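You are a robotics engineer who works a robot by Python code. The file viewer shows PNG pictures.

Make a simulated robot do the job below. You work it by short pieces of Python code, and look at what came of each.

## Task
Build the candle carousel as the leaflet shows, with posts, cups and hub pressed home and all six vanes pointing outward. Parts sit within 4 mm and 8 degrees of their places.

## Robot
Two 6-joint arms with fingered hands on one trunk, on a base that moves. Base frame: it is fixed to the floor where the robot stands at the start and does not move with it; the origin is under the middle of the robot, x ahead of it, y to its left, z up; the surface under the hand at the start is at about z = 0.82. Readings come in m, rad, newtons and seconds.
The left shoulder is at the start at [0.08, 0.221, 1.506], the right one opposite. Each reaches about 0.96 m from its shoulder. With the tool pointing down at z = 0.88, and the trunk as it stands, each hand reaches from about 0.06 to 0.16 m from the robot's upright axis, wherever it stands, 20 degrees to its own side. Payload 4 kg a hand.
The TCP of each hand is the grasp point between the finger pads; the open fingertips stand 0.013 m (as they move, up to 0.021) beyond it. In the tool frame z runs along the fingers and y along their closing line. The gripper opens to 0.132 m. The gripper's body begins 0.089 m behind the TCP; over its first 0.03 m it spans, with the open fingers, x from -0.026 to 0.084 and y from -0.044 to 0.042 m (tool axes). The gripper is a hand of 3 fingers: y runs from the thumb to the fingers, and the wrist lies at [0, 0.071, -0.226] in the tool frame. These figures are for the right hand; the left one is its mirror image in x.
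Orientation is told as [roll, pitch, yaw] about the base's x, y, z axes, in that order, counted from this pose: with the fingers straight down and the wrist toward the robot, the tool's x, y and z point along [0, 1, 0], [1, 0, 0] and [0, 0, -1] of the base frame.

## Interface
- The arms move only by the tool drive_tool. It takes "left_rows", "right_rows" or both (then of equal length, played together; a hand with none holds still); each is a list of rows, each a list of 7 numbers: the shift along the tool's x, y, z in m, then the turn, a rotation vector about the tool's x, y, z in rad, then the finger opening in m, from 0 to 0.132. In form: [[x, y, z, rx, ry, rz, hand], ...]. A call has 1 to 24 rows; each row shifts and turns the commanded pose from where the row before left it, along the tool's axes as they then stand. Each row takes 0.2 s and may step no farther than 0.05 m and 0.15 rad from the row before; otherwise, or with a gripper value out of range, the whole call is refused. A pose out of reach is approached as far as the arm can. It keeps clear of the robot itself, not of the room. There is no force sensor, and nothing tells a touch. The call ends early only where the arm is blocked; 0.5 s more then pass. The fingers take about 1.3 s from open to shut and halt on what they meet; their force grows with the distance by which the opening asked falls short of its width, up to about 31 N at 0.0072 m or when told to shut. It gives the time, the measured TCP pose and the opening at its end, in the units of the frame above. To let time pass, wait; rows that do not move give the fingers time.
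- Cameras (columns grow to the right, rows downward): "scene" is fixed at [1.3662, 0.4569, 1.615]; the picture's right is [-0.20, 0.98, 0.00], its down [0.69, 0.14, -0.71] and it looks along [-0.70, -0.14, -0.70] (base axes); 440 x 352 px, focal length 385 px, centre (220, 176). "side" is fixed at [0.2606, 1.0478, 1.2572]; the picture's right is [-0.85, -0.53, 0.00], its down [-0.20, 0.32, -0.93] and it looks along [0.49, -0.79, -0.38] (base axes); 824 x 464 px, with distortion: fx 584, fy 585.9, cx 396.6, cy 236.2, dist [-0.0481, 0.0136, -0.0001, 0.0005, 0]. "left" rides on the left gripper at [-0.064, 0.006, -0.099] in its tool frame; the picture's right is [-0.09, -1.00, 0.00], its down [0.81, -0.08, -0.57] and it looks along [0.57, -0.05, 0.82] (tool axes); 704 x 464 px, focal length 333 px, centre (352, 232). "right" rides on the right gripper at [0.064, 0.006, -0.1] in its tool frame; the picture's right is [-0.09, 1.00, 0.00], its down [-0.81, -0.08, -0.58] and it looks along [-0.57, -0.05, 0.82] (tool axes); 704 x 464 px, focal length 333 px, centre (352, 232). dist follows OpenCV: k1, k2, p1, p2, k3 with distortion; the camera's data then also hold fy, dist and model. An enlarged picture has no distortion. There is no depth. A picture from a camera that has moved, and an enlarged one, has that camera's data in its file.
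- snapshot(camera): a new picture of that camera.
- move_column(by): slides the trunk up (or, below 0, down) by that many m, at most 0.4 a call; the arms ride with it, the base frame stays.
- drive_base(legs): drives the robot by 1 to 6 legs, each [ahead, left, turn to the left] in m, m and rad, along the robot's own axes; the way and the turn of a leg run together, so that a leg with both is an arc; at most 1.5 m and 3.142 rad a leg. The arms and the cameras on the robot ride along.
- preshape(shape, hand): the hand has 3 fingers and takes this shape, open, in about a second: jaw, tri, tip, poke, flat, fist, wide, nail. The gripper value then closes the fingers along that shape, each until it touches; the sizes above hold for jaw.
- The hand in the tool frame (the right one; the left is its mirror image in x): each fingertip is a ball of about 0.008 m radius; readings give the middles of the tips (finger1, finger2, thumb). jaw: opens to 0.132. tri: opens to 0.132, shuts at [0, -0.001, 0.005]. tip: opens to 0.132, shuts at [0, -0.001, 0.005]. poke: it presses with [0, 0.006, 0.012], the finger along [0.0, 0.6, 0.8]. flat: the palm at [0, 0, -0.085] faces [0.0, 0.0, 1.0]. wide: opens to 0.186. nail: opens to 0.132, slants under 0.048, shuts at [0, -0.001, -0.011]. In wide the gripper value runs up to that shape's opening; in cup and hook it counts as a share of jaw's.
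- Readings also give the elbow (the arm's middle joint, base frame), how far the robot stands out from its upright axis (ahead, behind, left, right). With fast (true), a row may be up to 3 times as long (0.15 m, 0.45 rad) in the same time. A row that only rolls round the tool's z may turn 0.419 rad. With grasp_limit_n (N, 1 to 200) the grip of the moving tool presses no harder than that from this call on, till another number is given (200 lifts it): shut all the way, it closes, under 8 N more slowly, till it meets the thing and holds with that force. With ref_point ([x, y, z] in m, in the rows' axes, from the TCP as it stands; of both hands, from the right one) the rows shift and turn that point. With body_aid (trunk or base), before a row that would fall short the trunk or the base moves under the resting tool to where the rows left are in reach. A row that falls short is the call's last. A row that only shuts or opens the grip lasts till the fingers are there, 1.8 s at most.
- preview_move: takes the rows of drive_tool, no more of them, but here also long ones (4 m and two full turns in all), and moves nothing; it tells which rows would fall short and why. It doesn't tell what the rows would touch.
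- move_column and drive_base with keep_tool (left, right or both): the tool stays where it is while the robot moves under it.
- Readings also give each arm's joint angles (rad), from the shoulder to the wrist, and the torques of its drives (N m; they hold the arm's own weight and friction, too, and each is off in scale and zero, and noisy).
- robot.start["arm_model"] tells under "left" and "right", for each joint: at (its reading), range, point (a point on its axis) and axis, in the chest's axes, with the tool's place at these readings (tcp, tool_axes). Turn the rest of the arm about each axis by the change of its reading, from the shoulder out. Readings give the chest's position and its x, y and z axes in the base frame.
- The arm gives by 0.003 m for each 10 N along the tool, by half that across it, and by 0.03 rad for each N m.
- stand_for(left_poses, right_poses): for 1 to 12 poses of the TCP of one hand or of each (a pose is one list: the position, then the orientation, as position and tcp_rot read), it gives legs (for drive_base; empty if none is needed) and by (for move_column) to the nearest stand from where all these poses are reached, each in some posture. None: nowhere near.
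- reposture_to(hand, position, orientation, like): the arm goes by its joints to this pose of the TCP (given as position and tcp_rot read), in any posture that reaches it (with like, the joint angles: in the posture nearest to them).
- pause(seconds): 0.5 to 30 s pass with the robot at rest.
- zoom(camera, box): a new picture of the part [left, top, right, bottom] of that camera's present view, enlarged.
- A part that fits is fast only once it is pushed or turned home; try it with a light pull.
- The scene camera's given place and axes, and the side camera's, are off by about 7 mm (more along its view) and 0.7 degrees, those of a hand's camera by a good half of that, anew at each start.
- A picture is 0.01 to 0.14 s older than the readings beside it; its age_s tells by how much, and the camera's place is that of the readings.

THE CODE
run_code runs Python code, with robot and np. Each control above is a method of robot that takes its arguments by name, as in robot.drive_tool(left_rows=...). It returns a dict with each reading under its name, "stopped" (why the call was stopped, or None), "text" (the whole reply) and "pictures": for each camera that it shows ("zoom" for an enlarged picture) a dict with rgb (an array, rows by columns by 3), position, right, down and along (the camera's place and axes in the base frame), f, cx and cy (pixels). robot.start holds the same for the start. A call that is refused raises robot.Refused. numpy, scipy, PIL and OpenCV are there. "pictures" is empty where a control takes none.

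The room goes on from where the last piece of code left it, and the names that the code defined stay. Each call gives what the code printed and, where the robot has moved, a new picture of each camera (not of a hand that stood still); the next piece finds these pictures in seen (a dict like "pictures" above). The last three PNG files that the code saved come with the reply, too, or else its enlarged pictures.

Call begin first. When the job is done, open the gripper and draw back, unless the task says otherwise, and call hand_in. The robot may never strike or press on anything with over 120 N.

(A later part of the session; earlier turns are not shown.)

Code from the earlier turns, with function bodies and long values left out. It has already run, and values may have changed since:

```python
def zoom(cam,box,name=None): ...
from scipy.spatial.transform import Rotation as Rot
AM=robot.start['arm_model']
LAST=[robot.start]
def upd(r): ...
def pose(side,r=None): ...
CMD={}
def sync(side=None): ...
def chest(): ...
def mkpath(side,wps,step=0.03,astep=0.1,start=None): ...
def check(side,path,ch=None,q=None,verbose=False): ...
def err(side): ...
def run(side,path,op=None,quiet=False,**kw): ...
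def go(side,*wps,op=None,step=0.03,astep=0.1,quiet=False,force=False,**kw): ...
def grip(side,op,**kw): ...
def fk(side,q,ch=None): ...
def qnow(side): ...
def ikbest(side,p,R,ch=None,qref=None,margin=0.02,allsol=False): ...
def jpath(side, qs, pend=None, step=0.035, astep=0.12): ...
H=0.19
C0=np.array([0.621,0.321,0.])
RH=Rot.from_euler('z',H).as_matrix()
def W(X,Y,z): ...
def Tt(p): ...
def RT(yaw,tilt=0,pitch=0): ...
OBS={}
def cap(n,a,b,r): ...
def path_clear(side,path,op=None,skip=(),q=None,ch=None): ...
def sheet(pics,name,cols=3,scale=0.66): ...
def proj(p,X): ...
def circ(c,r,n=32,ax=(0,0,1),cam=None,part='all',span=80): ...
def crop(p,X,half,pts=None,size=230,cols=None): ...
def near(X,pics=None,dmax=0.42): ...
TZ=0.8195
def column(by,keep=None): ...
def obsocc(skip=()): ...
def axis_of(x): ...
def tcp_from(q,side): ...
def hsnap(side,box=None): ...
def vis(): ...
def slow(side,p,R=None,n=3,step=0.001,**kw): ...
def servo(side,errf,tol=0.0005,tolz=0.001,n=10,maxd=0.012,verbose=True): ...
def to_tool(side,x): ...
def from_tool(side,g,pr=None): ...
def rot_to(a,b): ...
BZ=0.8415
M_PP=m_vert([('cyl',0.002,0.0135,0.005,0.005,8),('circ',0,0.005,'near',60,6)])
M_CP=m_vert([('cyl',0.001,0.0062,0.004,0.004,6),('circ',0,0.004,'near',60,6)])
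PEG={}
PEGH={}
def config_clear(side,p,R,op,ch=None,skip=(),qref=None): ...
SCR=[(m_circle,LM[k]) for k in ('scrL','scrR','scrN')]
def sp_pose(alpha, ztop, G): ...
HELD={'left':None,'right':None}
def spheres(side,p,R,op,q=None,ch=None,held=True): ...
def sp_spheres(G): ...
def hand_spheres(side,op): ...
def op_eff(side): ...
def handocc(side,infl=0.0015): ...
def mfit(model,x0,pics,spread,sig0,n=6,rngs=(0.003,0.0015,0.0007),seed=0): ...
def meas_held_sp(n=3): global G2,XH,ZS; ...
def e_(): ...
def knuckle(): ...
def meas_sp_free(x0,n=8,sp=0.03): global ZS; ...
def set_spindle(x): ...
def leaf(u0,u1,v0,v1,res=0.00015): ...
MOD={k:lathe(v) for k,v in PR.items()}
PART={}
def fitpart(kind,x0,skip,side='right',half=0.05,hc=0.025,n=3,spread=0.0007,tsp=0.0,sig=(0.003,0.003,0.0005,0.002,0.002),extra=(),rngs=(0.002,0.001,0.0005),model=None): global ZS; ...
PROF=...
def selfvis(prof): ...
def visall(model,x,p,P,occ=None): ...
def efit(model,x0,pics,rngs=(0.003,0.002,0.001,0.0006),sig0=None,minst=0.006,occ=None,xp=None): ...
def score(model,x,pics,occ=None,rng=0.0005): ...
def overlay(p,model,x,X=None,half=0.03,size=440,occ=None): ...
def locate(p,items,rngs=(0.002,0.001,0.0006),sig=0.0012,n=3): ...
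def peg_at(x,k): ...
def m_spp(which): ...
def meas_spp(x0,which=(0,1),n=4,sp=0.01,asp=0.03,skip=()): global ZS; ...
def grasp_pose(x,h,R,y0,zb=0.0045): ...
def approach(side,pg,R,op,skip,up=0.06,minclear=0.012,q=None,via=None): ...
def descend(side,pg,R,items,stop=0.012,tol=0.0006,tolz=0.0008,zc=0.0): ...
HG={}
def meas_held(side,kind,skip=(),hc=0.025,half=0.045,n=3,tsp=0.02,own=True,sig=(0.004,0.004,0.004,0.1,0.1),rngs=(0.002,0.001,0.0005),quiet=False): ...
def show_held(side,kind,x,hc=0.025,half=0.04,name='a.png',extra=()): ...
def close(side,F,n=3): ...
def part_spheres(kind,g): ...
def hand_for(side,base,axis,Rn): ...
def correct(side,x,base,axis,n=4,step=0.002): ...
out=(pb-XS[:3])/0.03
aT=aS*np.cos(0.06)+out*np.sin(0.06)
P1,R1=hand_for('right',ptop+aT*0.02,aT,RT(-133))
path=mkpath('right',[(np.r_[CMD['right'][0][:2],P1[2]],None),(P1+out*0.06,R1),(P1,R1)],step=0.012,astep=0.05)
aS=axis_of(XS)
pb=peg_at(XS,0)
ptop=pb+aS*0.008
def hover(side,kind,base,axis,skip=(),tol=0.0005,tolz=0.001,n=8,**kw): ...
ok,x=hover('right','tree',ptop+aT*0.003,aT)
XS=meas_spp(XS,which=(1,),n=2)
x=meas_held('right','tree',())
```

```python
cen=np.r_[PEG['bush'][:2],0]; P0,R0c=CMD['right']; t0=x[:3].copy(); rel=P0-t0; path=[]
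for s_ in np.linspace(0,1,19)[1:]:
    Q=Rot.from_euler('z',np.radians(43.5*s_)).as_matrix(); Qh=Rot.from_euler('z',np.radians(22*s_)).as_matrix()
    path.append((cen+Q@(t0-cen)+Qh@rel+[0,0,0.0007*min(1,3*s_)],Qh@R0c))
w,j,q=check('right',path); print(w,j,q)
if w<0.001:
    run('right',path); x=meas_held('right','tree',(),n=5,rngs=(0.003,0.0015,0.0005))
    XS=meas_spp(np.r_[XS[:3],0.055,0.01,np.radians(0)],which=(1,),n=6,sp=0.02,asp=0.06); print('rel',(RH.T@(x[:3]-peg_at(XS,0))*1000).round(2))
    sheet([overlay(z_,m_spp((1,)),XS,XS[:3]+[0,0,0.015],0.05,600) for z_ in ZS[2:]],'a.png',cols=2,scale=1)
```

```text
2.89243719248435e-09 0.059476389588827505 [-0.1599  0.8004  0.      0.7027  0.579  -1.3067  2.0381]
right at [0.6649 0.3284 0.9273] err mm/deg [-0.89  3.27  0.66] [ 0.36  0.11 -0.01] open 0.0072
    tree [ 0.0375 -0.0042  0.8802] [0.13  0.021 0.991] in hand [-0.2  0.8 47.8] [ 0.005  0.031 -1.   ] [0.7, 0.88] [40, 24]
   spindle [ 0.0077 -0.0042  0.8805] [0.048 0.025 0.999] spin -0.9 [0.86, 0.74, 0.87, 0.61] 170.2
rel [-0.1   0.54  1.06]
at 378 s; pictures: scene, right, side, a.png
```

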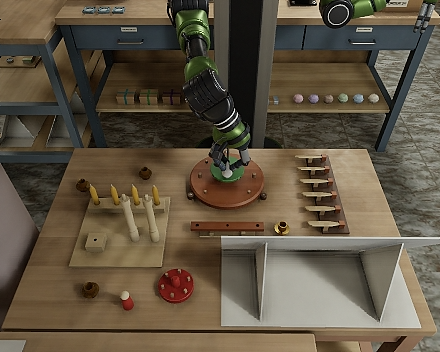

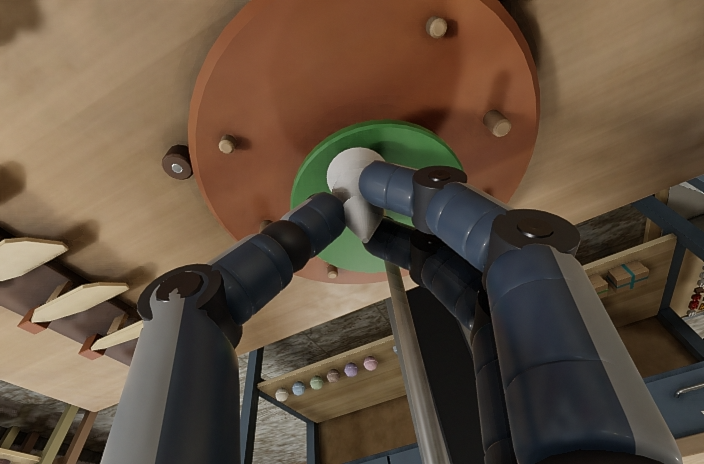

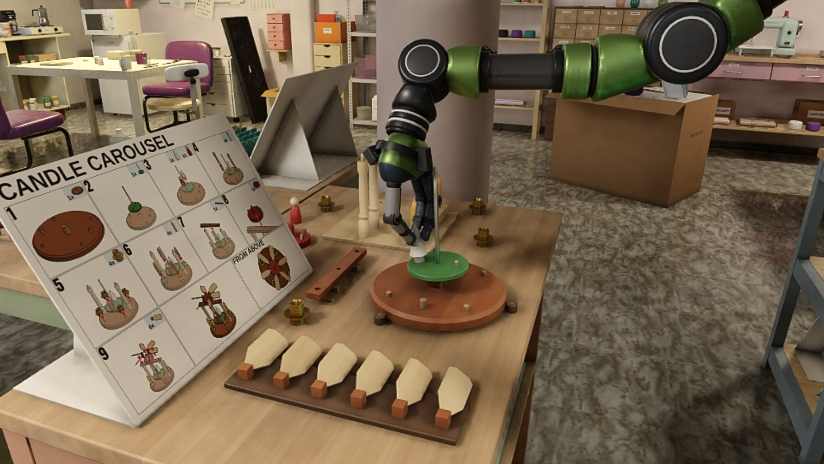

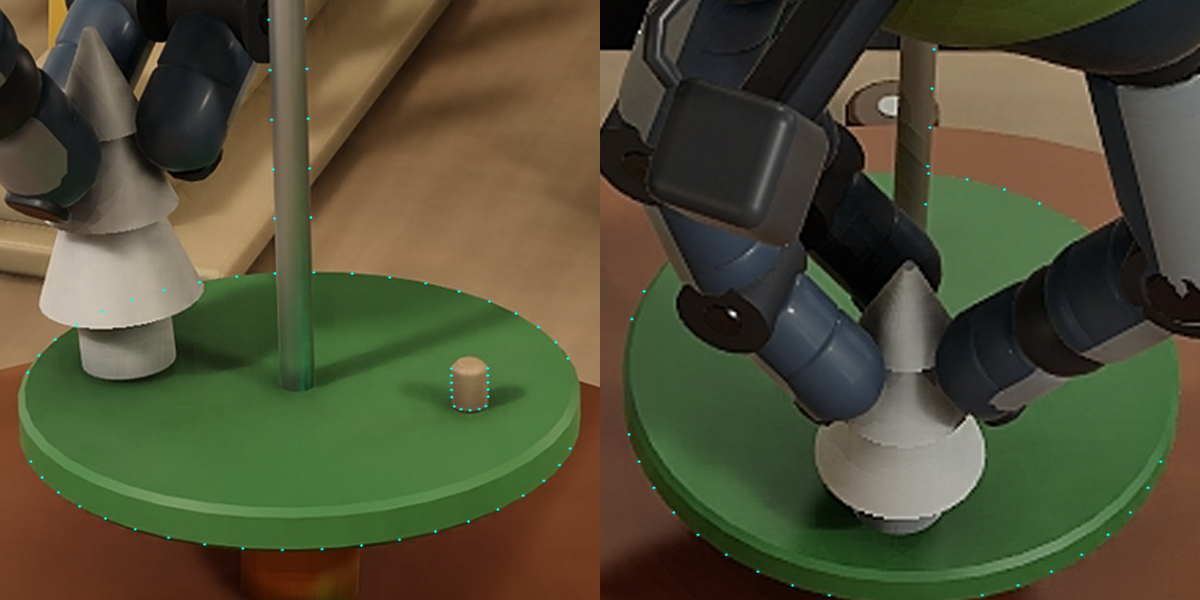

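```python
def release(side,op,n=4):
    o0=max(op_eff(side),0.004)
    for o in np.linspace(o0,op,n+1)[1:]:
        if o-o0>=0.0035 or o==op: grip(side,float(o),quiet=True); o0=o
    HELD[side]=None
release('right',0.026,3)
R=CMD['right'][1]; go('right',(CMD['right'][0]-R[:,2]*0.03,None),step=0.003,quiet=True)
go('right',(CMD['right'][0]-R[:,2]*0.04+RH@[0.025,-0.02,0],None),step=0.008)
XS=meas_spp(XS,which=(1,),n=4); set_spindle(XS)
xt,info=fitpart('tree',np.r_[peg_at(XS,0),XS[3:5]],('spindle_d',),hc=0.03,tsp=0.02,sig=(0.003,0.003,0.003,0.1,0.1)); print('tree rel',(RH.T@(xt[:3]-peg_at(XS,0))*1000).round(2),RH.T@axis_of(xt),info)
cap('tree',xt[:3]+[0,0,0.012],xt[:3]+axis_of(xt)*0.048,0.0135)
sheet([overlay(z_,MOD['tree'],xt,xt[:3]+[0,0,0.02],0.045,500) for z_ in ZS],'a.png',cols=2,scale=1)
```

```text
right at [0.6995 0.3187 0.9957] err mm/deg [-3.16  2.74 -0.18] [ 0.36  0.11 -0.01] open 0.0272
   spindle [ 0.0077 -0.004   0.8808] [0.049 0.018 0.999] spin -1.0 [0.86, 0.51, 0.8, 0.42] 195.3
tree rel [-0.09 -0.14 -0.01] [0.0519 0.0163 0.9985] {'n': [61, 44], 'inl': [0.82, 0.82], 'sd': array([0.08, 0.12, 0.05, 2.33, 3.46]), 'score': 90.6}
at 384 s; pictures: scene, right, side, a.png
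```

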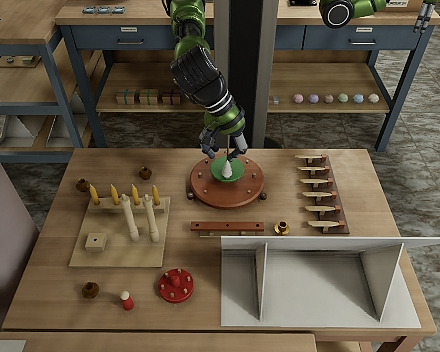

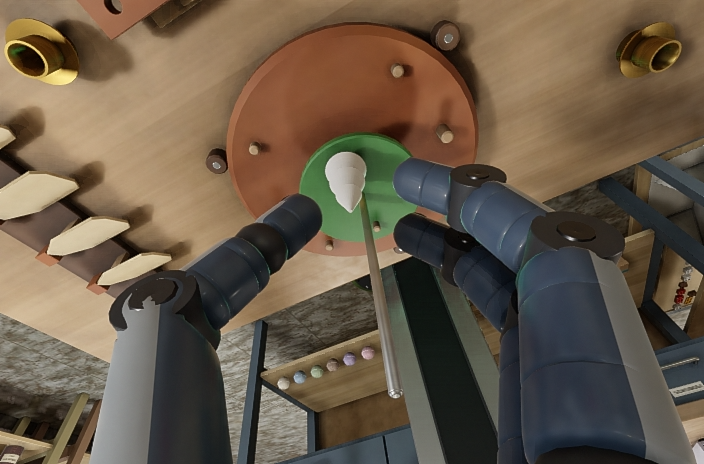

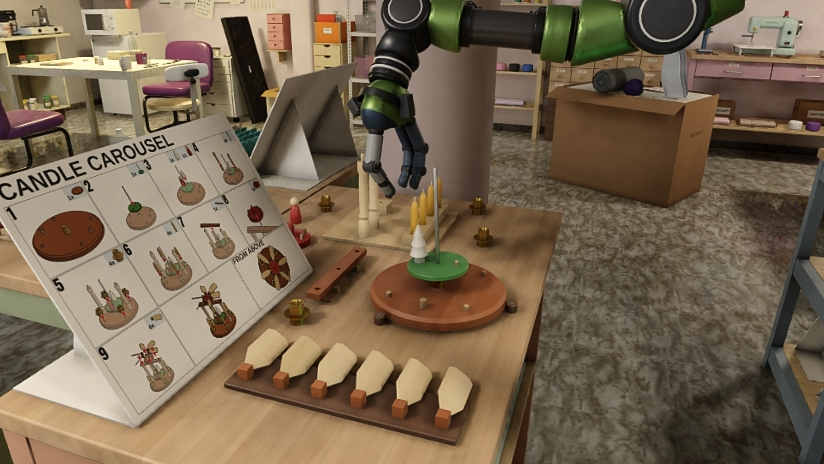

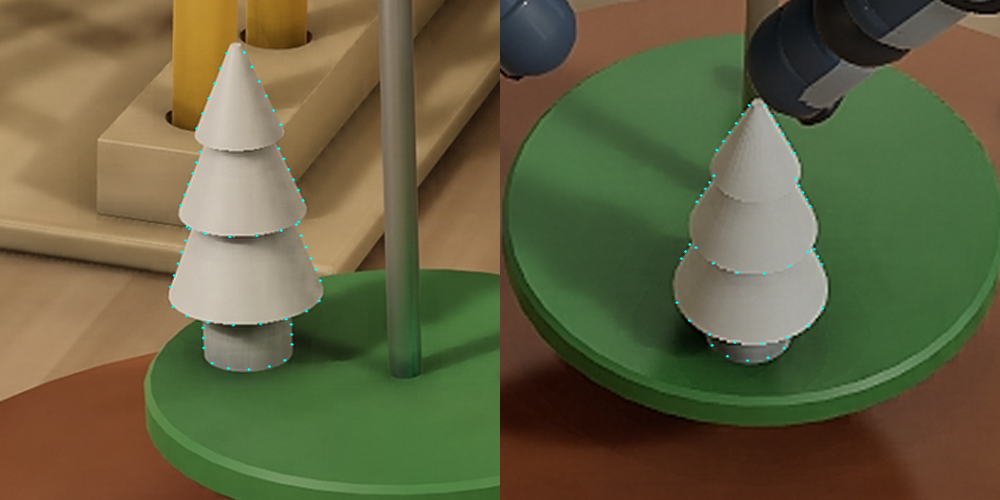

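```python
def mkclear(skip=()):
    N=[n for n in OBS if not any(n.startswith(s) for s in skip)]
    A=np.array([OBS[n][0] for n in N]);D=np.array([OBS[n][1]-OBS[n][0] for n in N]);Rr=np.array([OBS[n][2] for n in N]);DD=(D*D).sum(1)+1e-12
    def f(P):
        V=P[:,None,:3]-A[None]; t=np.clip((V*D[None]).sum(2)/DD,0,1); d=(np.linalg.norm(V-t[...,None]*D[None],axis=2)-P[:,3:]-Rr).min(0)
        T=(P[:,:3]-C0)@RH; dx=np.maximum(-0.14-T[:,0]-0.017*T[:,1],0); dy=np.maximum(np.maximum(T[:,1]-0.44,-0.49-T[:,1]),0)
        tb=(np.sqrt(dx**2+dy**2+np.maximum(T[:,2]-TZ,0)**2)-P[:,3]).min()
        bs=(np.hypot(np.maximum(np.linalg.norm(P[:,:2]-PEG['bush'][:2],axis=1)-0.099,0),np.maximum(P[:,2]-BZ,0))-P[:,3]).min()
        bench=(T[:,0]+1.03-P[:,3]).min()
        L=[(float(d.min()),N[d.argmin()]),(float(bench),'bench')]+([] if 'table' in skip else [(float(tb),'table')])+([] if 'base' in skip else [(float(bs),'base')])
        return min(L)
    return f
def other(side): return 'left' if side=='right' else 'right'
def qspheres(side,q,op,ch=None):
    p,R,_=fk(side,q,ch); return spheres(side,p,R,op,q,ch)
def jclear(side,qs,op,ch=None,skip=(),f=None,selfc=True):
    f=f or mkclear(skip); best=(9,'')
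    O=qspheres(other(side),qnow(other(side)),0.06,ch)[::2] if selfc else None
    c,h=ch or chest()
    for qa,qb in zip(qs[:-1],qs[1:]):
        n=max(2,int(np.abs((qb-qa)*[1,1,0,1,0.5,0.5,0.35]).max()/0.03)+1)
        for s in np.linspace(0,1,n):
            P=qspheres(side,qa+(qb-qa)*s,op,ch); best=min(best,f(P))
            if selfc:
                best=min(best,(float((np.linalg.norm(P[::2,None,:3]-O[None,:,:3],axis=2)-P[::2,3:]-O[None,:,3]).min()),'other arm'))
                best=min(best,(float((np.linalg.norm(P[:-20,:2]-c[:2],axis=1)-P[:-20,3]).min()-0.14),'trunk'))
    return best
def plan(side,qb,op,minc=0.025,ch=None,skip=(),qa=None,tries=60,upright=None):
    qa=qnow(side) if qa is None else qa; f=mkclear(skip); rg=np.array(AM[side]['range'])
    minc=min(minc,f(qspheres(side,qa,op,ch))[0]-0.002,f(qspheres(side,qb,op,ch))[0]-0.002)
    b=jclear(side,[qa,qb],op,ch,f=f)
    if b[0]>=minc: return [qb],b
    rs=np.random.RandomState(1); best=None
    for k in range(tries):
        qm=qa+(qb-qa)*rs.uniform(0.2,0.8)+rs.randn(7)*[0.2,0.2,0,0.3,0.2,0.2,0.2]*(0.6+k/tries)+np.array([0,-0.1,0,0.35,0,0,0])*rs.uniform(0,1.5)
        qm=np.clip(qm,rg[:,0]+0.08,rg[:,1]-0.08); qm[2]=0
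        if qm[5]*qa[5]<0 and qm[5]*qb[5]<0: continue
        if f(qspheres(side,qm,op,ch))[0]<minc: continue
        bb=jclear(side,[qa,qm,qb],op,ch,f=f)
        if bb[0]>=minc:
            cost=np.abs(qm-qa).sum()+np.abs(qb-qm).sum()
            if best is None or cost<best[0]: best=(cost,qm,bb)
            if k>15: break
    if best is None: raise RuntimeError(f'no plan, direct {b}')
    return [best[1],qb],best[2]
def travel(side,p=None,R=None,q=None,op=None,minc=0.025,skip=(),step=0.035,astep=0.12,qref=None,**kw):
    if q is None:
        q=ikbest(side,p,R,None,qref)
        if q is None: raise RuntimeError('no ik')
    qs,b=plan(side,q,max(op or 0,op_eff(side)),minc,skip=skip); print('travel',len(qs),'clear',round(b[0],3),b[1])
    return run(side,jpath(side,qs,pend=None if p is None else (np.array(p,float),R),step=step,astep=astep),op,**kw)
def column_to(cz,minc=0.012,skip=()):
    c,h=chest(); f=mkclear(skip)
    b=min(f(qspheres(s,qnow(s),op_eff(s),(np.r_[c[:2],z],h))) for s in ('left','right') for z in np.linspace(c[2],cz,12)[1:])
    print('column clear',b)
    if b[0]<minc: raise RuntimeError('column blocked')
    column(cz-c[2])
def drive_to(X,Y,hd=0.0,minc=0.025):
    c,h=chest(); f=mkclear(); tgt=W(X,Y,c[2]); ht=H+hd
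    b=min(f(qspheres(s,qnow(s),op_eff(s),(c+(tgt-c)*t,h+(ht-h)*t))) for s in ('left','right') for t in np.linspace(0,1,20))
    print('drive clear',b)
    if b[0]<minc: raise RuntimeError('drive blocked')
    d=Rot.from_euler('z',-h).apply(tgt-c); legs=[[float(d[0]),float(d[1]),0.0]]+([[0,0,float(ht-h)]] if abs(ht-h)>0.015 else [])
    r=upd(robot.drive_base(legs=legs)); sync(); print('robot',Tt(chest()[0]),round(chest()[1]-H,3),r['stopped'])
column_to(1.56)
xF=np.r_[PART['head'][:3],0,0]
for cz in (1.2,1.25,1.3):
    for yaw in (130,150):
        R=RT(yaw); print(cz,yaw,config_clear('right',grasp_pose(xF,0.0395,R,0.0025),R,0.03,(W(-0.425,0.03,cz),H),('head',),np.array([0,1,0,0.7,-0.3,-1.4,-2.5])))
for cz in (1.5,1.58):
    for yaw in (90,105,120):
        R=RT(yaw,-5); print(cz,yaw,config_clear('right',peg_at(XS,1)-R[:,2]*0.044,R,0.03,(W(-0.425,0.03,cz),H),(),np.array([0,0.3,0,1.3,-0.5,-1.4,-1.5])))
```

```text
column clear (0.040616916875111375, 'spindle')
chest [-0.0303, 0.2562, 1.5599] [-0.813, 0.027]
1.2 130 (array([-0.04,  1.07,  0.  ,  0.7 , -0.55, -1.34, -2.22]), [('table', 0.031), ('post1', 0.032), ('hub', 0.044)])
1.2 150 (array([-0.01,  1.  ,  0.  ,  0.86, -0.35, -1.25, -2.6 ]), [('post1', 0.022), ('table', 0.031), ('post2', 0.035)])
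1.25 130 (array([-0.04,  1.06,  0.  ,  0.58, -0.57, -1.23, -2.15]), [('table', 0.031), ('hub', 0.044), ('post1', 0.049)])
1.25 150 (array([-0.01,  0.97,  0.  ,  0.76, -0.37, -1.14, -2.55]), [('table', 0.031), ('post1', 0.037), ('hub', 0.045)])
1.3 130 None
1.3 150 (array([-0.01,  0.97,  0.  ,  0.61, -0.4 , -1.  , -2.49]), [('table', 0.031), ('hub', 0.045), ('post1', 0.055)])
1.5 90 None
1.5 105 (array([-0.72, -0.  ,  0.  ,  1.76, -0.71, -1.94, -1.28]), [('spindle', 0.004), ('spindle_d3', 0.03), ('spindle_d0', 0.03)])
1.5 120 (array([-0.72, -0.05,  0.  ,  1.81, -0.71, -1.77, -1.49]), [('spindle', 0.002), ('spindle_d0', 0.03), ('spindle_d3', 0.031)])
1.58 90 (array([-0.71,  0.06,  0.  ,  1.45, -0.6 , -1.9 , -0.92]), [('spindle', 0.004), ('spindle_d9', 0.03), ('spindle_d3', 0.03)])
1.58 105 (array([-0.72,  0.01,  0.  ,  1.51, -0.66, -1.76, -1.13]), [('spindle', 0.004), ('spindle_d3', 0.03), ('spindle_d0', 0.03)])
1.58 120 (array([-0.72, -0.05,  0.  ,  1.57, -0.7 , -1.6 , -1.34]), [('spindle', 0.002), ('spindle_d0', 0.03), ('spindle_d3', 0.031)])
at 386 s; pictures: scene, right, left, side
```

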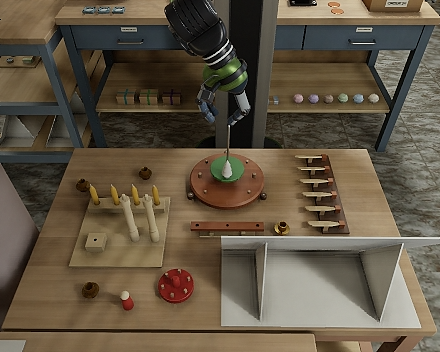

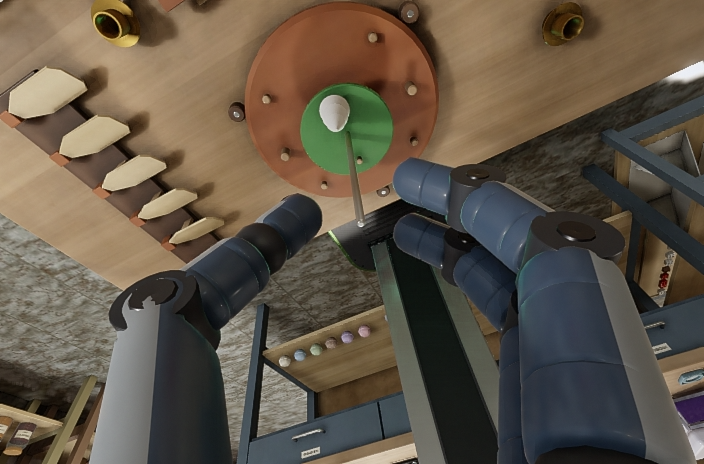

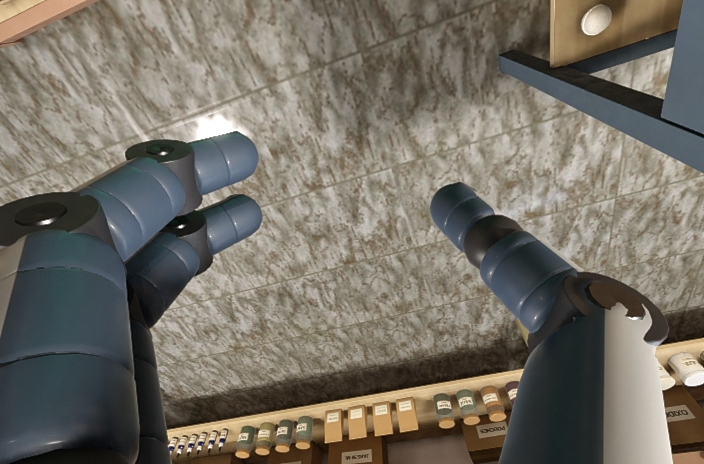

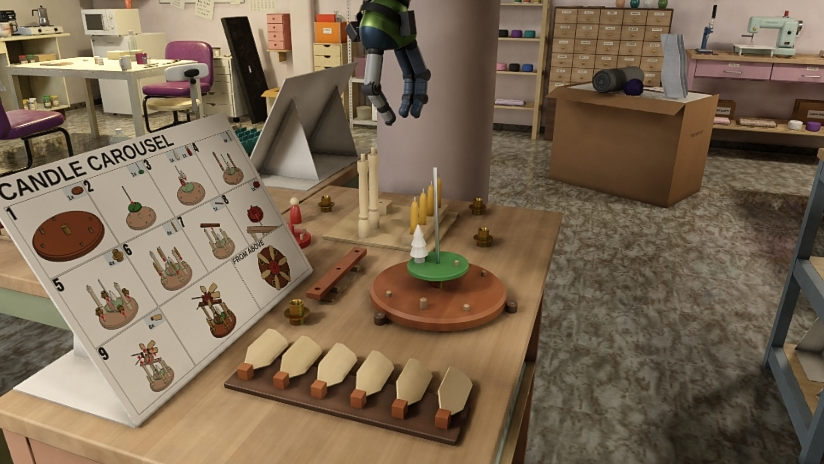

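```python
travel('right',W(-0.1,-0.28,1.14),RT(135),op=0.03,qref=np.array([0,0.1,0,1.9,-0.4,-1.5,-2.4]),minc=0.04)
drive_to(-0.425,0.03)
c,h=chest(); ch=(np.r_[c[:2],1.27],h)
Rg=RT(145); pg=grasp_pose(xF,0.0395,Rg,0.0025)
qp=ikbest('right',pg+[0,0,0.05],Rg,ch,np.array([0,1,0,0.7,-0.3,-1.4,-2.5])); print(qp)
column_to(1.45)
travel('right',q=qp,minc=0.035)
column_to(1.27)
```

```text
travel 1 clear 0.081 spindle
right at [0.5767 0.0283 1.1418] err mm/deg [1.02 1.15 1.8 ] [-0.18 -0.36 -0.01] open 0.0307
drive clear (0.14650692925741693, 'pillar')
robot [-0.4248  0.029   1.5614] 0.006 None
[-0.0151  0.9894  0.      0.8094 -0.4143 -1.2359 -2.4869]
column clear (0.09648998183957268, 'post2')
chest [0.2014, 0.2706, 1.4498] [-0.701, 0.139]
travel 1 clear 0.039 post2
right at [1.0418 0.1789 1.0917] err mm/deg [-1.28 -1.99 -1.45] [-0.19  0.15 -0.1 ] open 0.0307
column clear (0.027341323967101826, 'head')
chest [0.2009, 0.2694, 1.2701] [-0.522, 0.318]
at 410 s; pictures: scene, right, left, side
```

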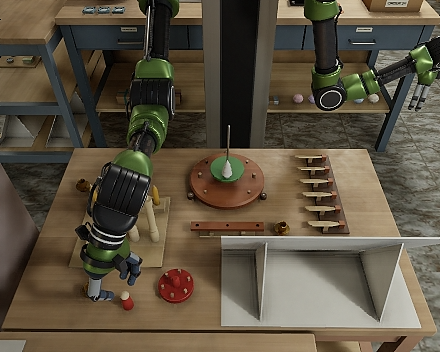

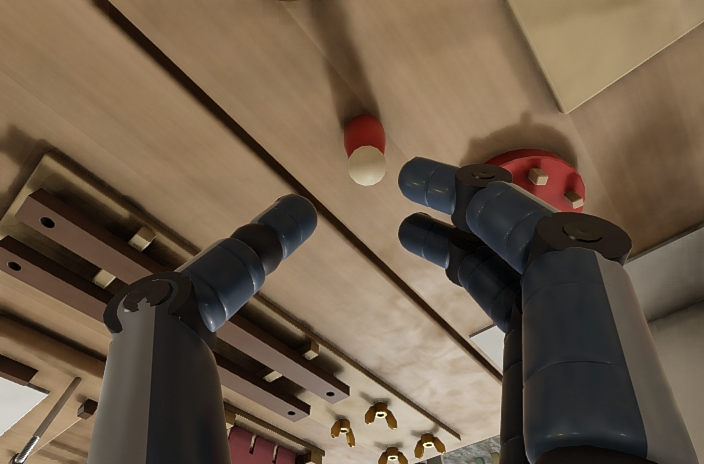

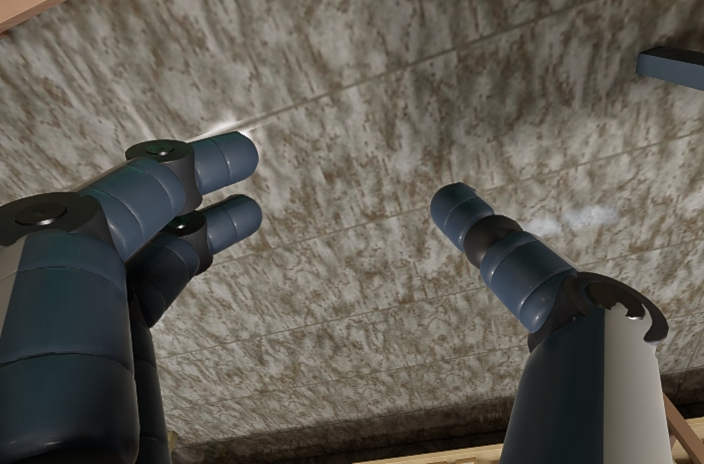

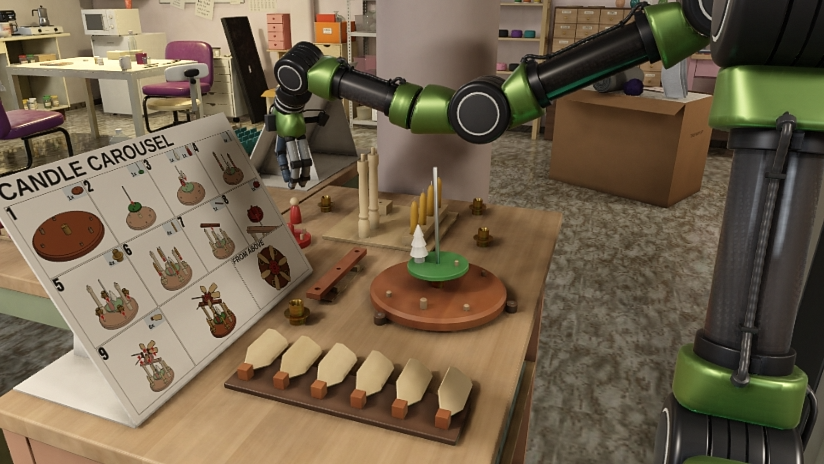

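```python
pg=grasp_pose(xF,0.0386,Rg,0.0025)
ok,q=descend('right',pg,Rg,[(MOD['fig'],xF)],stop=0.01); print(ok)
a=overlay(q,MOD['fig'],xF,pg,0.035,560)
if ok:
    HG['right']=to_tool('right',xF); close('right',4)
    slow('right',CMD['right'][0]+[0,0,0.006]); x=meas_held('right','fig',('head',),hc=0.02)
    upd(robot.pause(seconds=3)); x=meas_held('right','fig',('head',),hc=0.02); print(LAST[0]['right_fingertips'])
    show_held('right','fig',x,0.025,extra=[a])
```

```text
vis-read [ 0.7 -1.   0.4] [0.94] [48]
  above [-0.24  1.1   1.29]
    vis-read [-0.2 -0.7 -0. ] [0.9] [48]
  servo 0 [-0.5  -0.06  0.8 ]
    vis-read [ 0.5 -0.   1.2] [0.85] [48]
  servo 1 [ 0.81 -0.47 -0.02]
    vis-read [-1.   0.   0.7] [0.92] [48]
  servo 2 [ 1.1   0.14 -0.49]
    vis-read [-0.  -1.4  0.9] [0.88] [48]
  servo 3 [-0.13 -0.15 -0.02]
True
closed 0.0087 [[0.012, 0.014, 0.0051], [-0.0121, 0.0115, 0.0043], [-0.0004, -0.0122, 0.0038]]
    fig [ 0.3817 -0.2173  0.8238] [-0.043  0.029  0.999] in hand [ 0.8  1.7 42.6] [ 0.005  0.053 -0.999] [0.47, 0.91] [19, 23]
    fig [ 0.3808 -0.2168  0.8236] [-0.021  0.013  1.   ] in hand [ 0.9  2.8 43. ] [ 0.005  0.026 -1.   ] [0.57, 0.91] [21, 22]
[[0.012, 0.014, 0.0051], [-0.0126, 0.0107, 0.0048], [-0.0004, -0.0122, 0.0038]]
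at 424 s; pictures: scene, right, side, a.png
```

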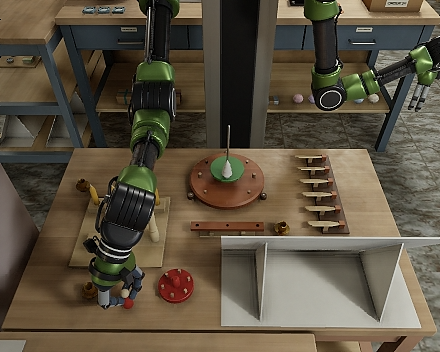

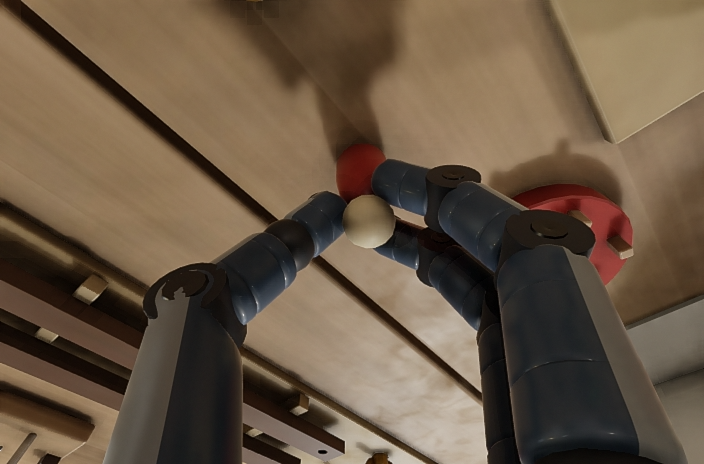

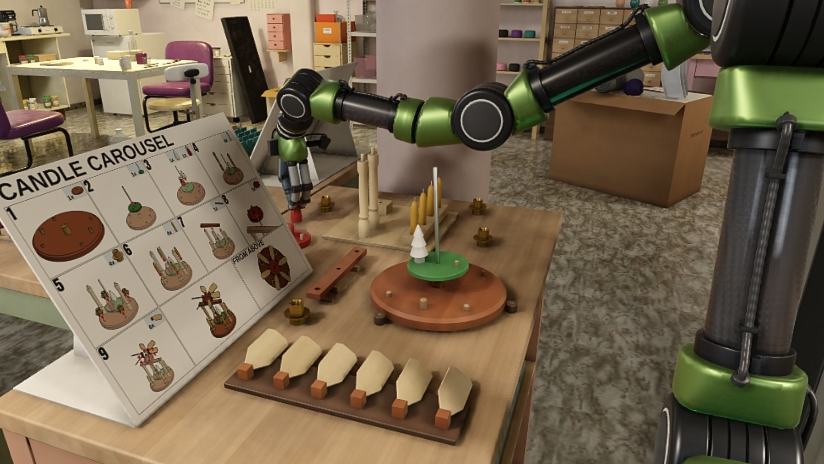

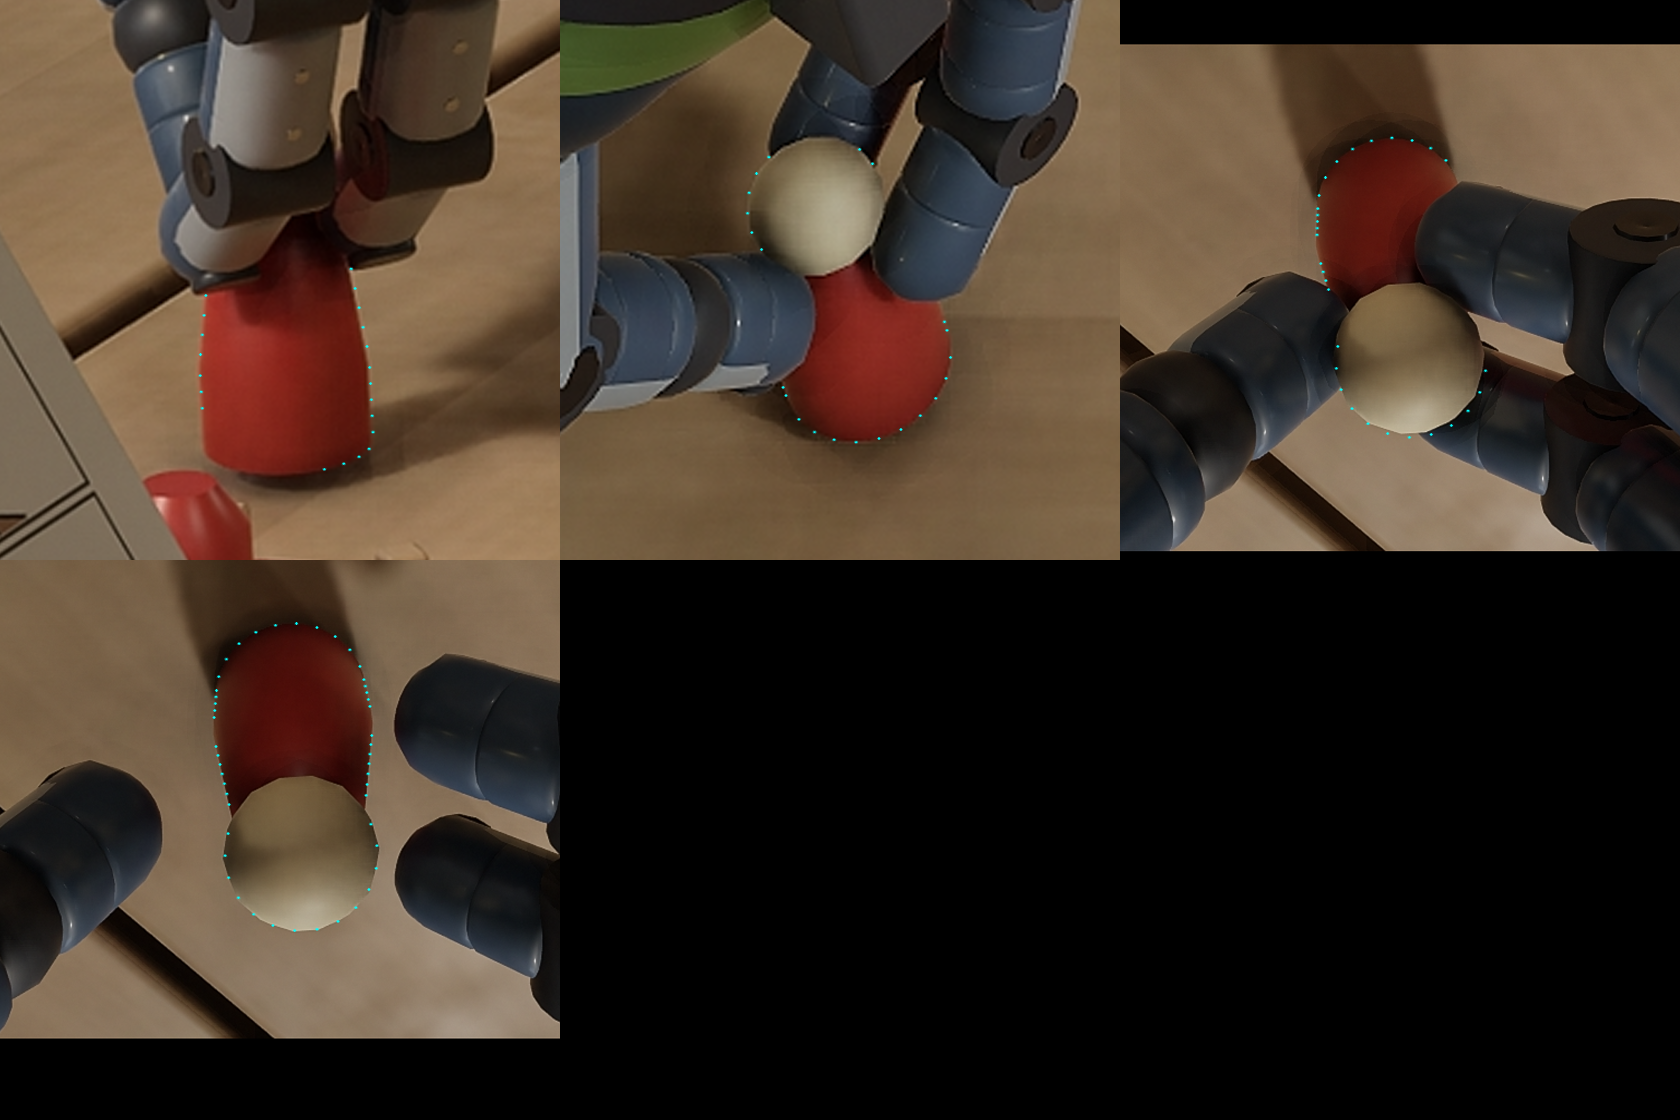

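```python
def m_rim(x,p,xf=None): return circ(x[:3],x[3],60)
pv=[p for p in near(PEG['bush'],dmax=0.33)]
RIM1,info=efit(m_rim,np.r_[PEG['bush'][:2],0.8415,0.0965],pv,(0.001,0.0006),sig0=[0.001,0.001,0.001,0.002]); print(Tt(RIM1[:3]),RIM1[3],info['inl'])
RIM2,info=efit(m_rim,np.r_[PEG['bush'][:2],0.838,0.1],pv,(0.001,0.0006),sig0=[0.001,0.001,0.002,0.002]); print(Tt(RIM2[:3]),RIM2[3],info['inl'])
sheet([crop(p,RIM1[:3],0.12,np.r_[m_rim(RIM1,p)[0],m_rim(RIM2,p)[0]],640) for p in pv[:3]],'b.png',scale=1)
del OBS['head']; HELD['right']=part_spheres('fig',HG['right'])
column_to(1.575,minc=0.0,skip=('table',))
aS=axis_of(XS); pb=peg_at(XS,1); out=(pb-XS[:3])/0.03; aT=aS*np.cos(0.08)+out*np.sin(0.08); ptop=pb+aS*0.008
P1,R1=hand_for('right',ptop+aT*0.02,aT,RT(97))
travel('right',P1+out*0.04+[0,0,0.03],R1,qref=np.array([-0.7,0,0,1.5,-0.6,-1.8,-1.1]),minc=0.03,step=0.02,astep=0.07)
```

```text
[ 0.006  -0.0038  0.8413] 0.09560760921408523 [0.8, 0.67, 0.67, 0.71, 1.0]
[ 0.0065 -0.0047  0.8425] 0.1008459980554282 [1.0, 0.97, 0.88, 0.82, 0.97, 0.98, 1.0, 0.93, 0.98, 0.96]
column clear (0.06409730608950524, 'cupD')
chest [0.2019, 0.2694, 1.5709] [-0.827, 0.013]
Traceback (most recent call last):
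  File "code84", line 10, in <module>
    travel('right',P1+out*0.04+[0,0,0.03],R1,qref=np.array([-0.7,0,0,1.5,-0.6,-1.8,-1.1]),minc=0.03,step=0.02,astep=0.07)
    ~~~~~~^^^^^^^^^^^^^^^^^^^^^^^^^^^^^^^^^^^^^^^^^^^^^^^^^^^^^^^^^^^^^^^^^^^^^^^^^^^^^^^^^^^^^^^^^^^^^^^^^^^^^^^^^^^^^^^
  File "code81", line 49, in travel
    if q is None: raise RuntimeError('no ik')
                  ^^^^^^^^^^^^^^^^^^^^^^^^^^^
RuntimeError: no ik
at 429 s; pictures: scene, right, left, side, b.png
```

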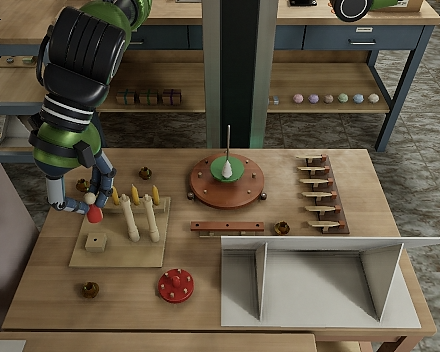

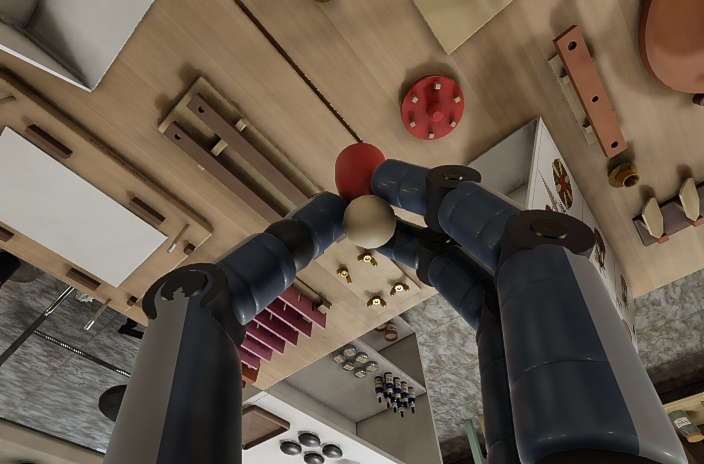

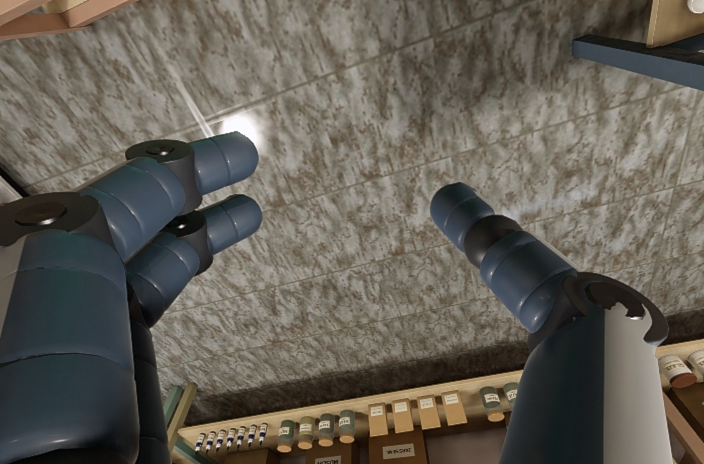

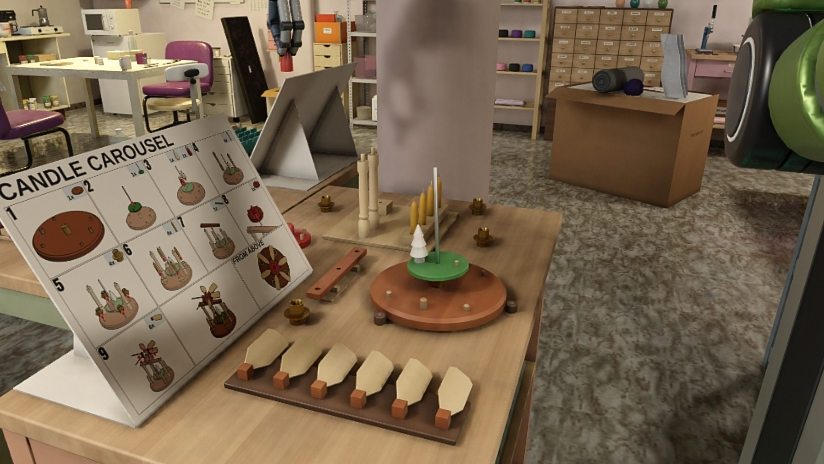

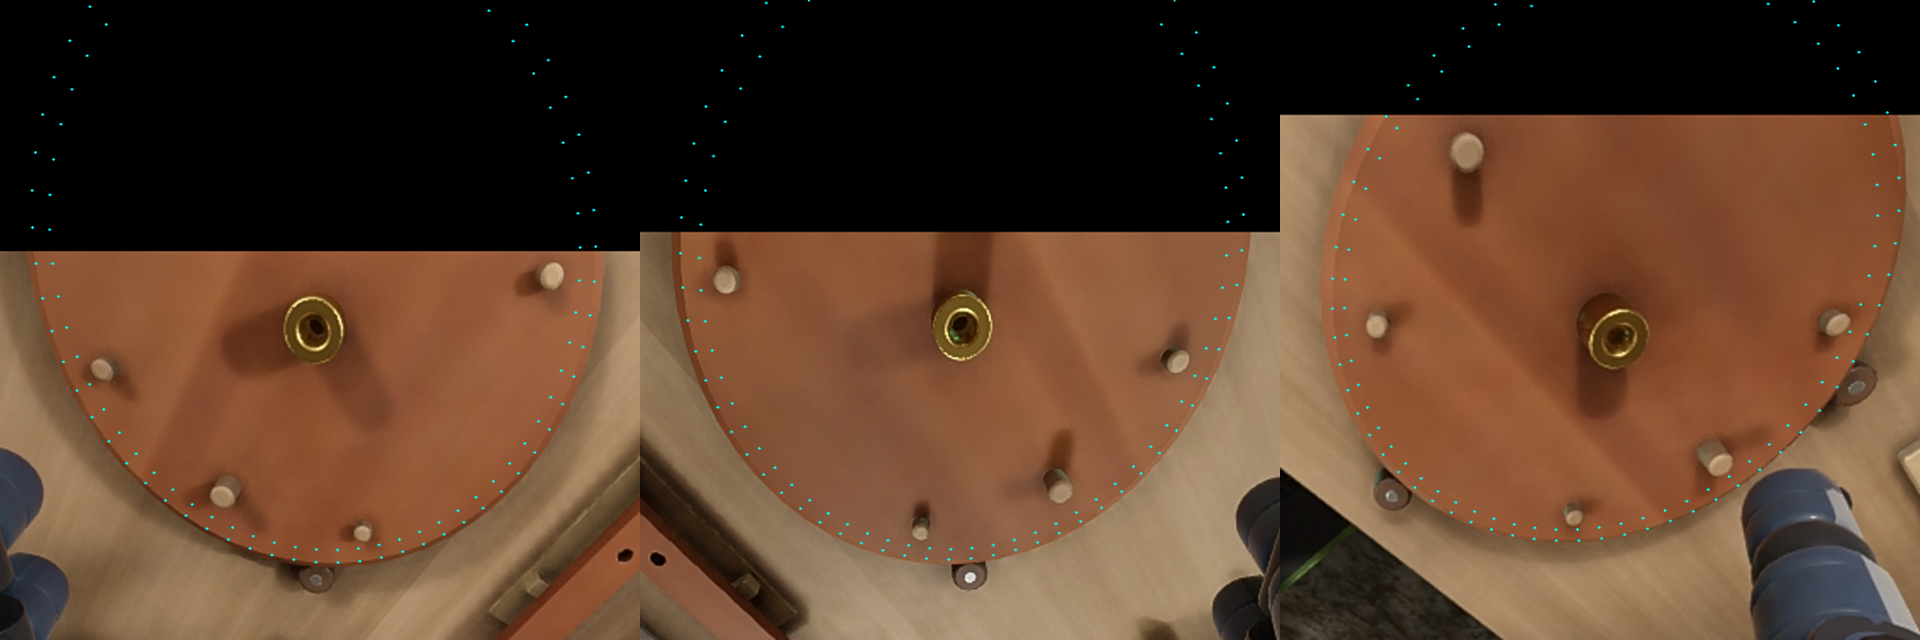

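```python
drive_to(-0.53,0.03)
P1,R1=hand_for('right',ptop+aT*0.02,aT,RT(100))
travel('right',P1+out*0.04+[0,0,0.03],R1,qref=np.array([-0.7,0,0,1.5,-0.6,-1.8,-1.1]),minc=0.03,step=0.02,astep=0.07)
go('right',(P1,R1),step=0.005)
print(qnow('right'),LAST[0]['right_fingertips'])
```

```text
drive clear (0.1414763869652958, 'post2')
robot [-0.5271  0.031   1.5729] 0.006 None
travel 2 clear 0.035 spindle
right at [0.5548 0.3034 0.987 ] err mm/deg [-6.28 -0.92  1.74] [ 0.03 -0.12  0.01] open 0.0076
right at [0.5985 0.3108 0.9543] err mm/deg [-1.94 -0.39  1.  ] [-0.16  0.06  0.01] open 0.0076
[-0.546  0.278  0.     1.285 -0.665 -1.785 -1.257] [[0.0124, 0.014, 0.005], [-0.0124, 0.0116, 0.0058], [0.0003, -0.0108, 0.0041]]
at 454 s; pictures: scene, right, left, side
```

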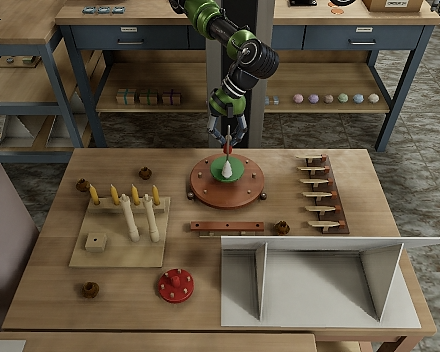

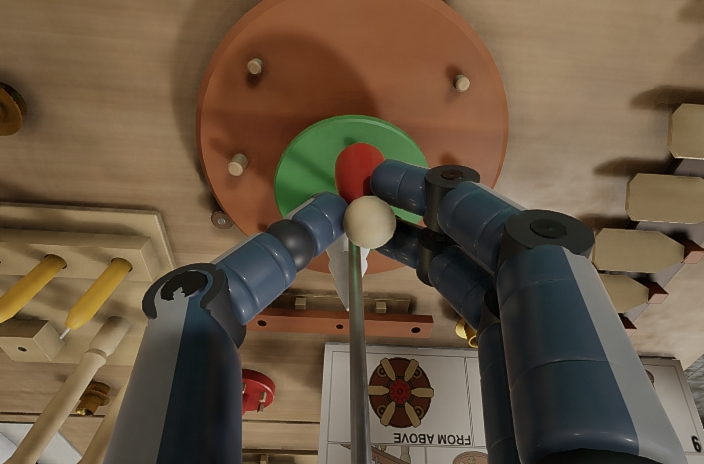

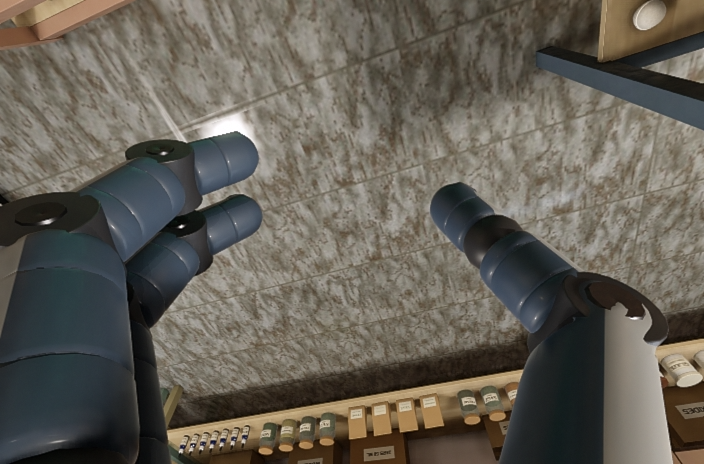

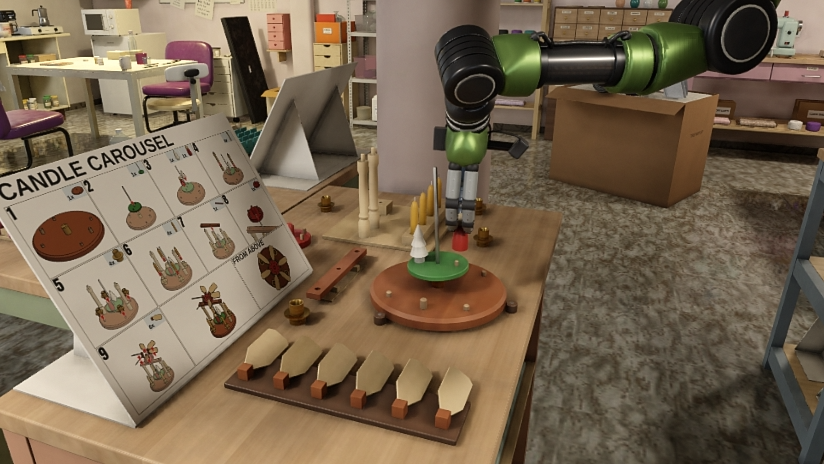

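```python
FREEPEG={'pL':M_PP,'pR':M_PP,'cFL':M_CP,'cFR':M_CP,'cNL':M_CP,'cNR':M_CP}
EXTRA_ITEMS=[]
def base_items(): return [(m_rim,RIM2)]+[(m,PEGH[n]) for n,m in FREEPEG.items()]+SCR+EXTRA_ITEMS
def held_occ(side): 
    if HELD[side] is None: return np.zeros((0,4))
    P,R=pose(side); return np.c_[HELD[side][:,:3]@R.T+P,HELD[side][:,3]+0.002]
def own_view(side,X=None,half=0.04,skip=(),cam=None,verbose=False):
    # hand picture located against the base, then enlarged round X
    cam=cam or side
    hp=hsnap(cam); occ=np.r_[handocc('right'),handocc('left')]
    hp['occ']=np.r_[occ,obsocc(('peg','bush')+tuple(skip)),held_occ('left'),held_occ('right')]
    q,dd,info=locate(hp,base_items(),n=2)
    if verbose: print('    own',(dd*1000).round(1),info)
    if X is None: return q
    c=proj(q,X)[0]; hpix=max(half*q['f']/((X-q['position'])@q['along']),464/12); hw=hpix*704/464
    x0=min(max(c[0]-hw,0),704-2*hw); y0=min(max(c[1]-hpix,0),464-2*hpix)
    z=dict(zoom(cam,[float(max(x0,0)),float(max(y0,0)),float(min(x0+2*hw,704)),float(min(y0+2*hpix,464))]))
    z.update({k:q[k] for k in ('position','right','down','along')}); z['occ']=np.r_[occ,obsocc(skip)]; z['tcp']=tcp_from(q,cam)
    return z
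def meas_held(side,kind,skip=(),hc=0.025,half=0.045,n=3,tsp=0.02,own=False,sig=(0.004,0.004,0.004,0.1,0.1),rngs=(0.002,0.001,0.0005),quiet=False,obs=False):
    x0=from_tool(side,HG[side]); X=x0[:3]+axis_of(x0)*hc
    ex=([own_view(side,X,half,skip,verbose=not quiet)] if own else [])+([own_view(side,X,half,skip,other(side),verbose=not quiet)] if obs else [])
    x,info=fitpart(kind,x0,skip,hc=hc,half=half,n=n,tsp=tsp,sig=sig,rngs=rngs,extra=ex)
    HG[side]=to_tool(side,x)
    if not quiet: print('   ',kind,Tt(x[:3]),(RH.T@axis_of(x)).round(3),'in hand',(HG[side][0]*1000).round(1),HG[side][1].round(3),info['inl'],info['n'])
    return x
def show_held(side,kind,x,hc=0.025,half=0.04,name='a.png',extra=()):
    pics=list(ZS) if len(ZS)>2 else ZS+[hsnap(side,[232,110,472,290])]
    sheet([overlay(z_,MOD[kind],x,x[:3]+axis_of(x)*hc,half,560 if len(pics)<4 else 470) for z_ in pics]+list(extra),name,cols=len(pics),scale=1)
XS=meas_spp(XS,which=(1,),n=3); aS=axis_of(XS); pb=peg_at(XS,1); ptop=pb+aS*0.008
x=meas_held('right','fig',(),hc=0.025,own=True)
correct('right',x,ptop+aT*0.008,aT)
ok,x=hover('right','fig',ptop+aT*0.003,aT,own=True); print(ok)
show_held('right','fig',x,0.015)
```

```text
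spindle [ 0.0078 -0.0042  0.8807] [0.049 0.019 0.999] spin -0.5 [0.87, 0.82, 0.72, 0.61] 215.1
    own [-1.1  0.1  0.5 -0.3  0.2  0.2] {'n': [111], 'inl': [0.78], 'sd': array([0.25, 0.28, 0.19, 1.11, 1.07, 0.8 ]), 'score': 82.5}
    fig [-0.0257 -0.0036  0.9114] [-0.027  0.04   0.999] in hand [ 2.1  2.5 42.9] [-0.     0.043 -0.999] [0.78, 0.88, 0.72] [27, 26, 29]
  servo 0 [0.9  0.23 5.2 ]
  servo 1 [-0.39  0.42 -0.79]
  servo 2 [-0.26  0.46  0.35]
  servo 3 [ 0.76 -0.62 -0.15]
  servo 4 [ 0.68 -0.09  0.46]
  servo 5 [ 0.69  0.2  -0.13]
  servo 6 [-0.47  0.24  0.2 ]
  servo 7 [-0.36  0.07  0.11]
    fig [-0.0222 -0.0036  0.8932] [-0.036  0.009  0.999] in hand [ 0.2  2.5 44.4] [ 0.004  0.036 -0.999]
True
at 463 s; pictures: scene, right, side, a.png
```

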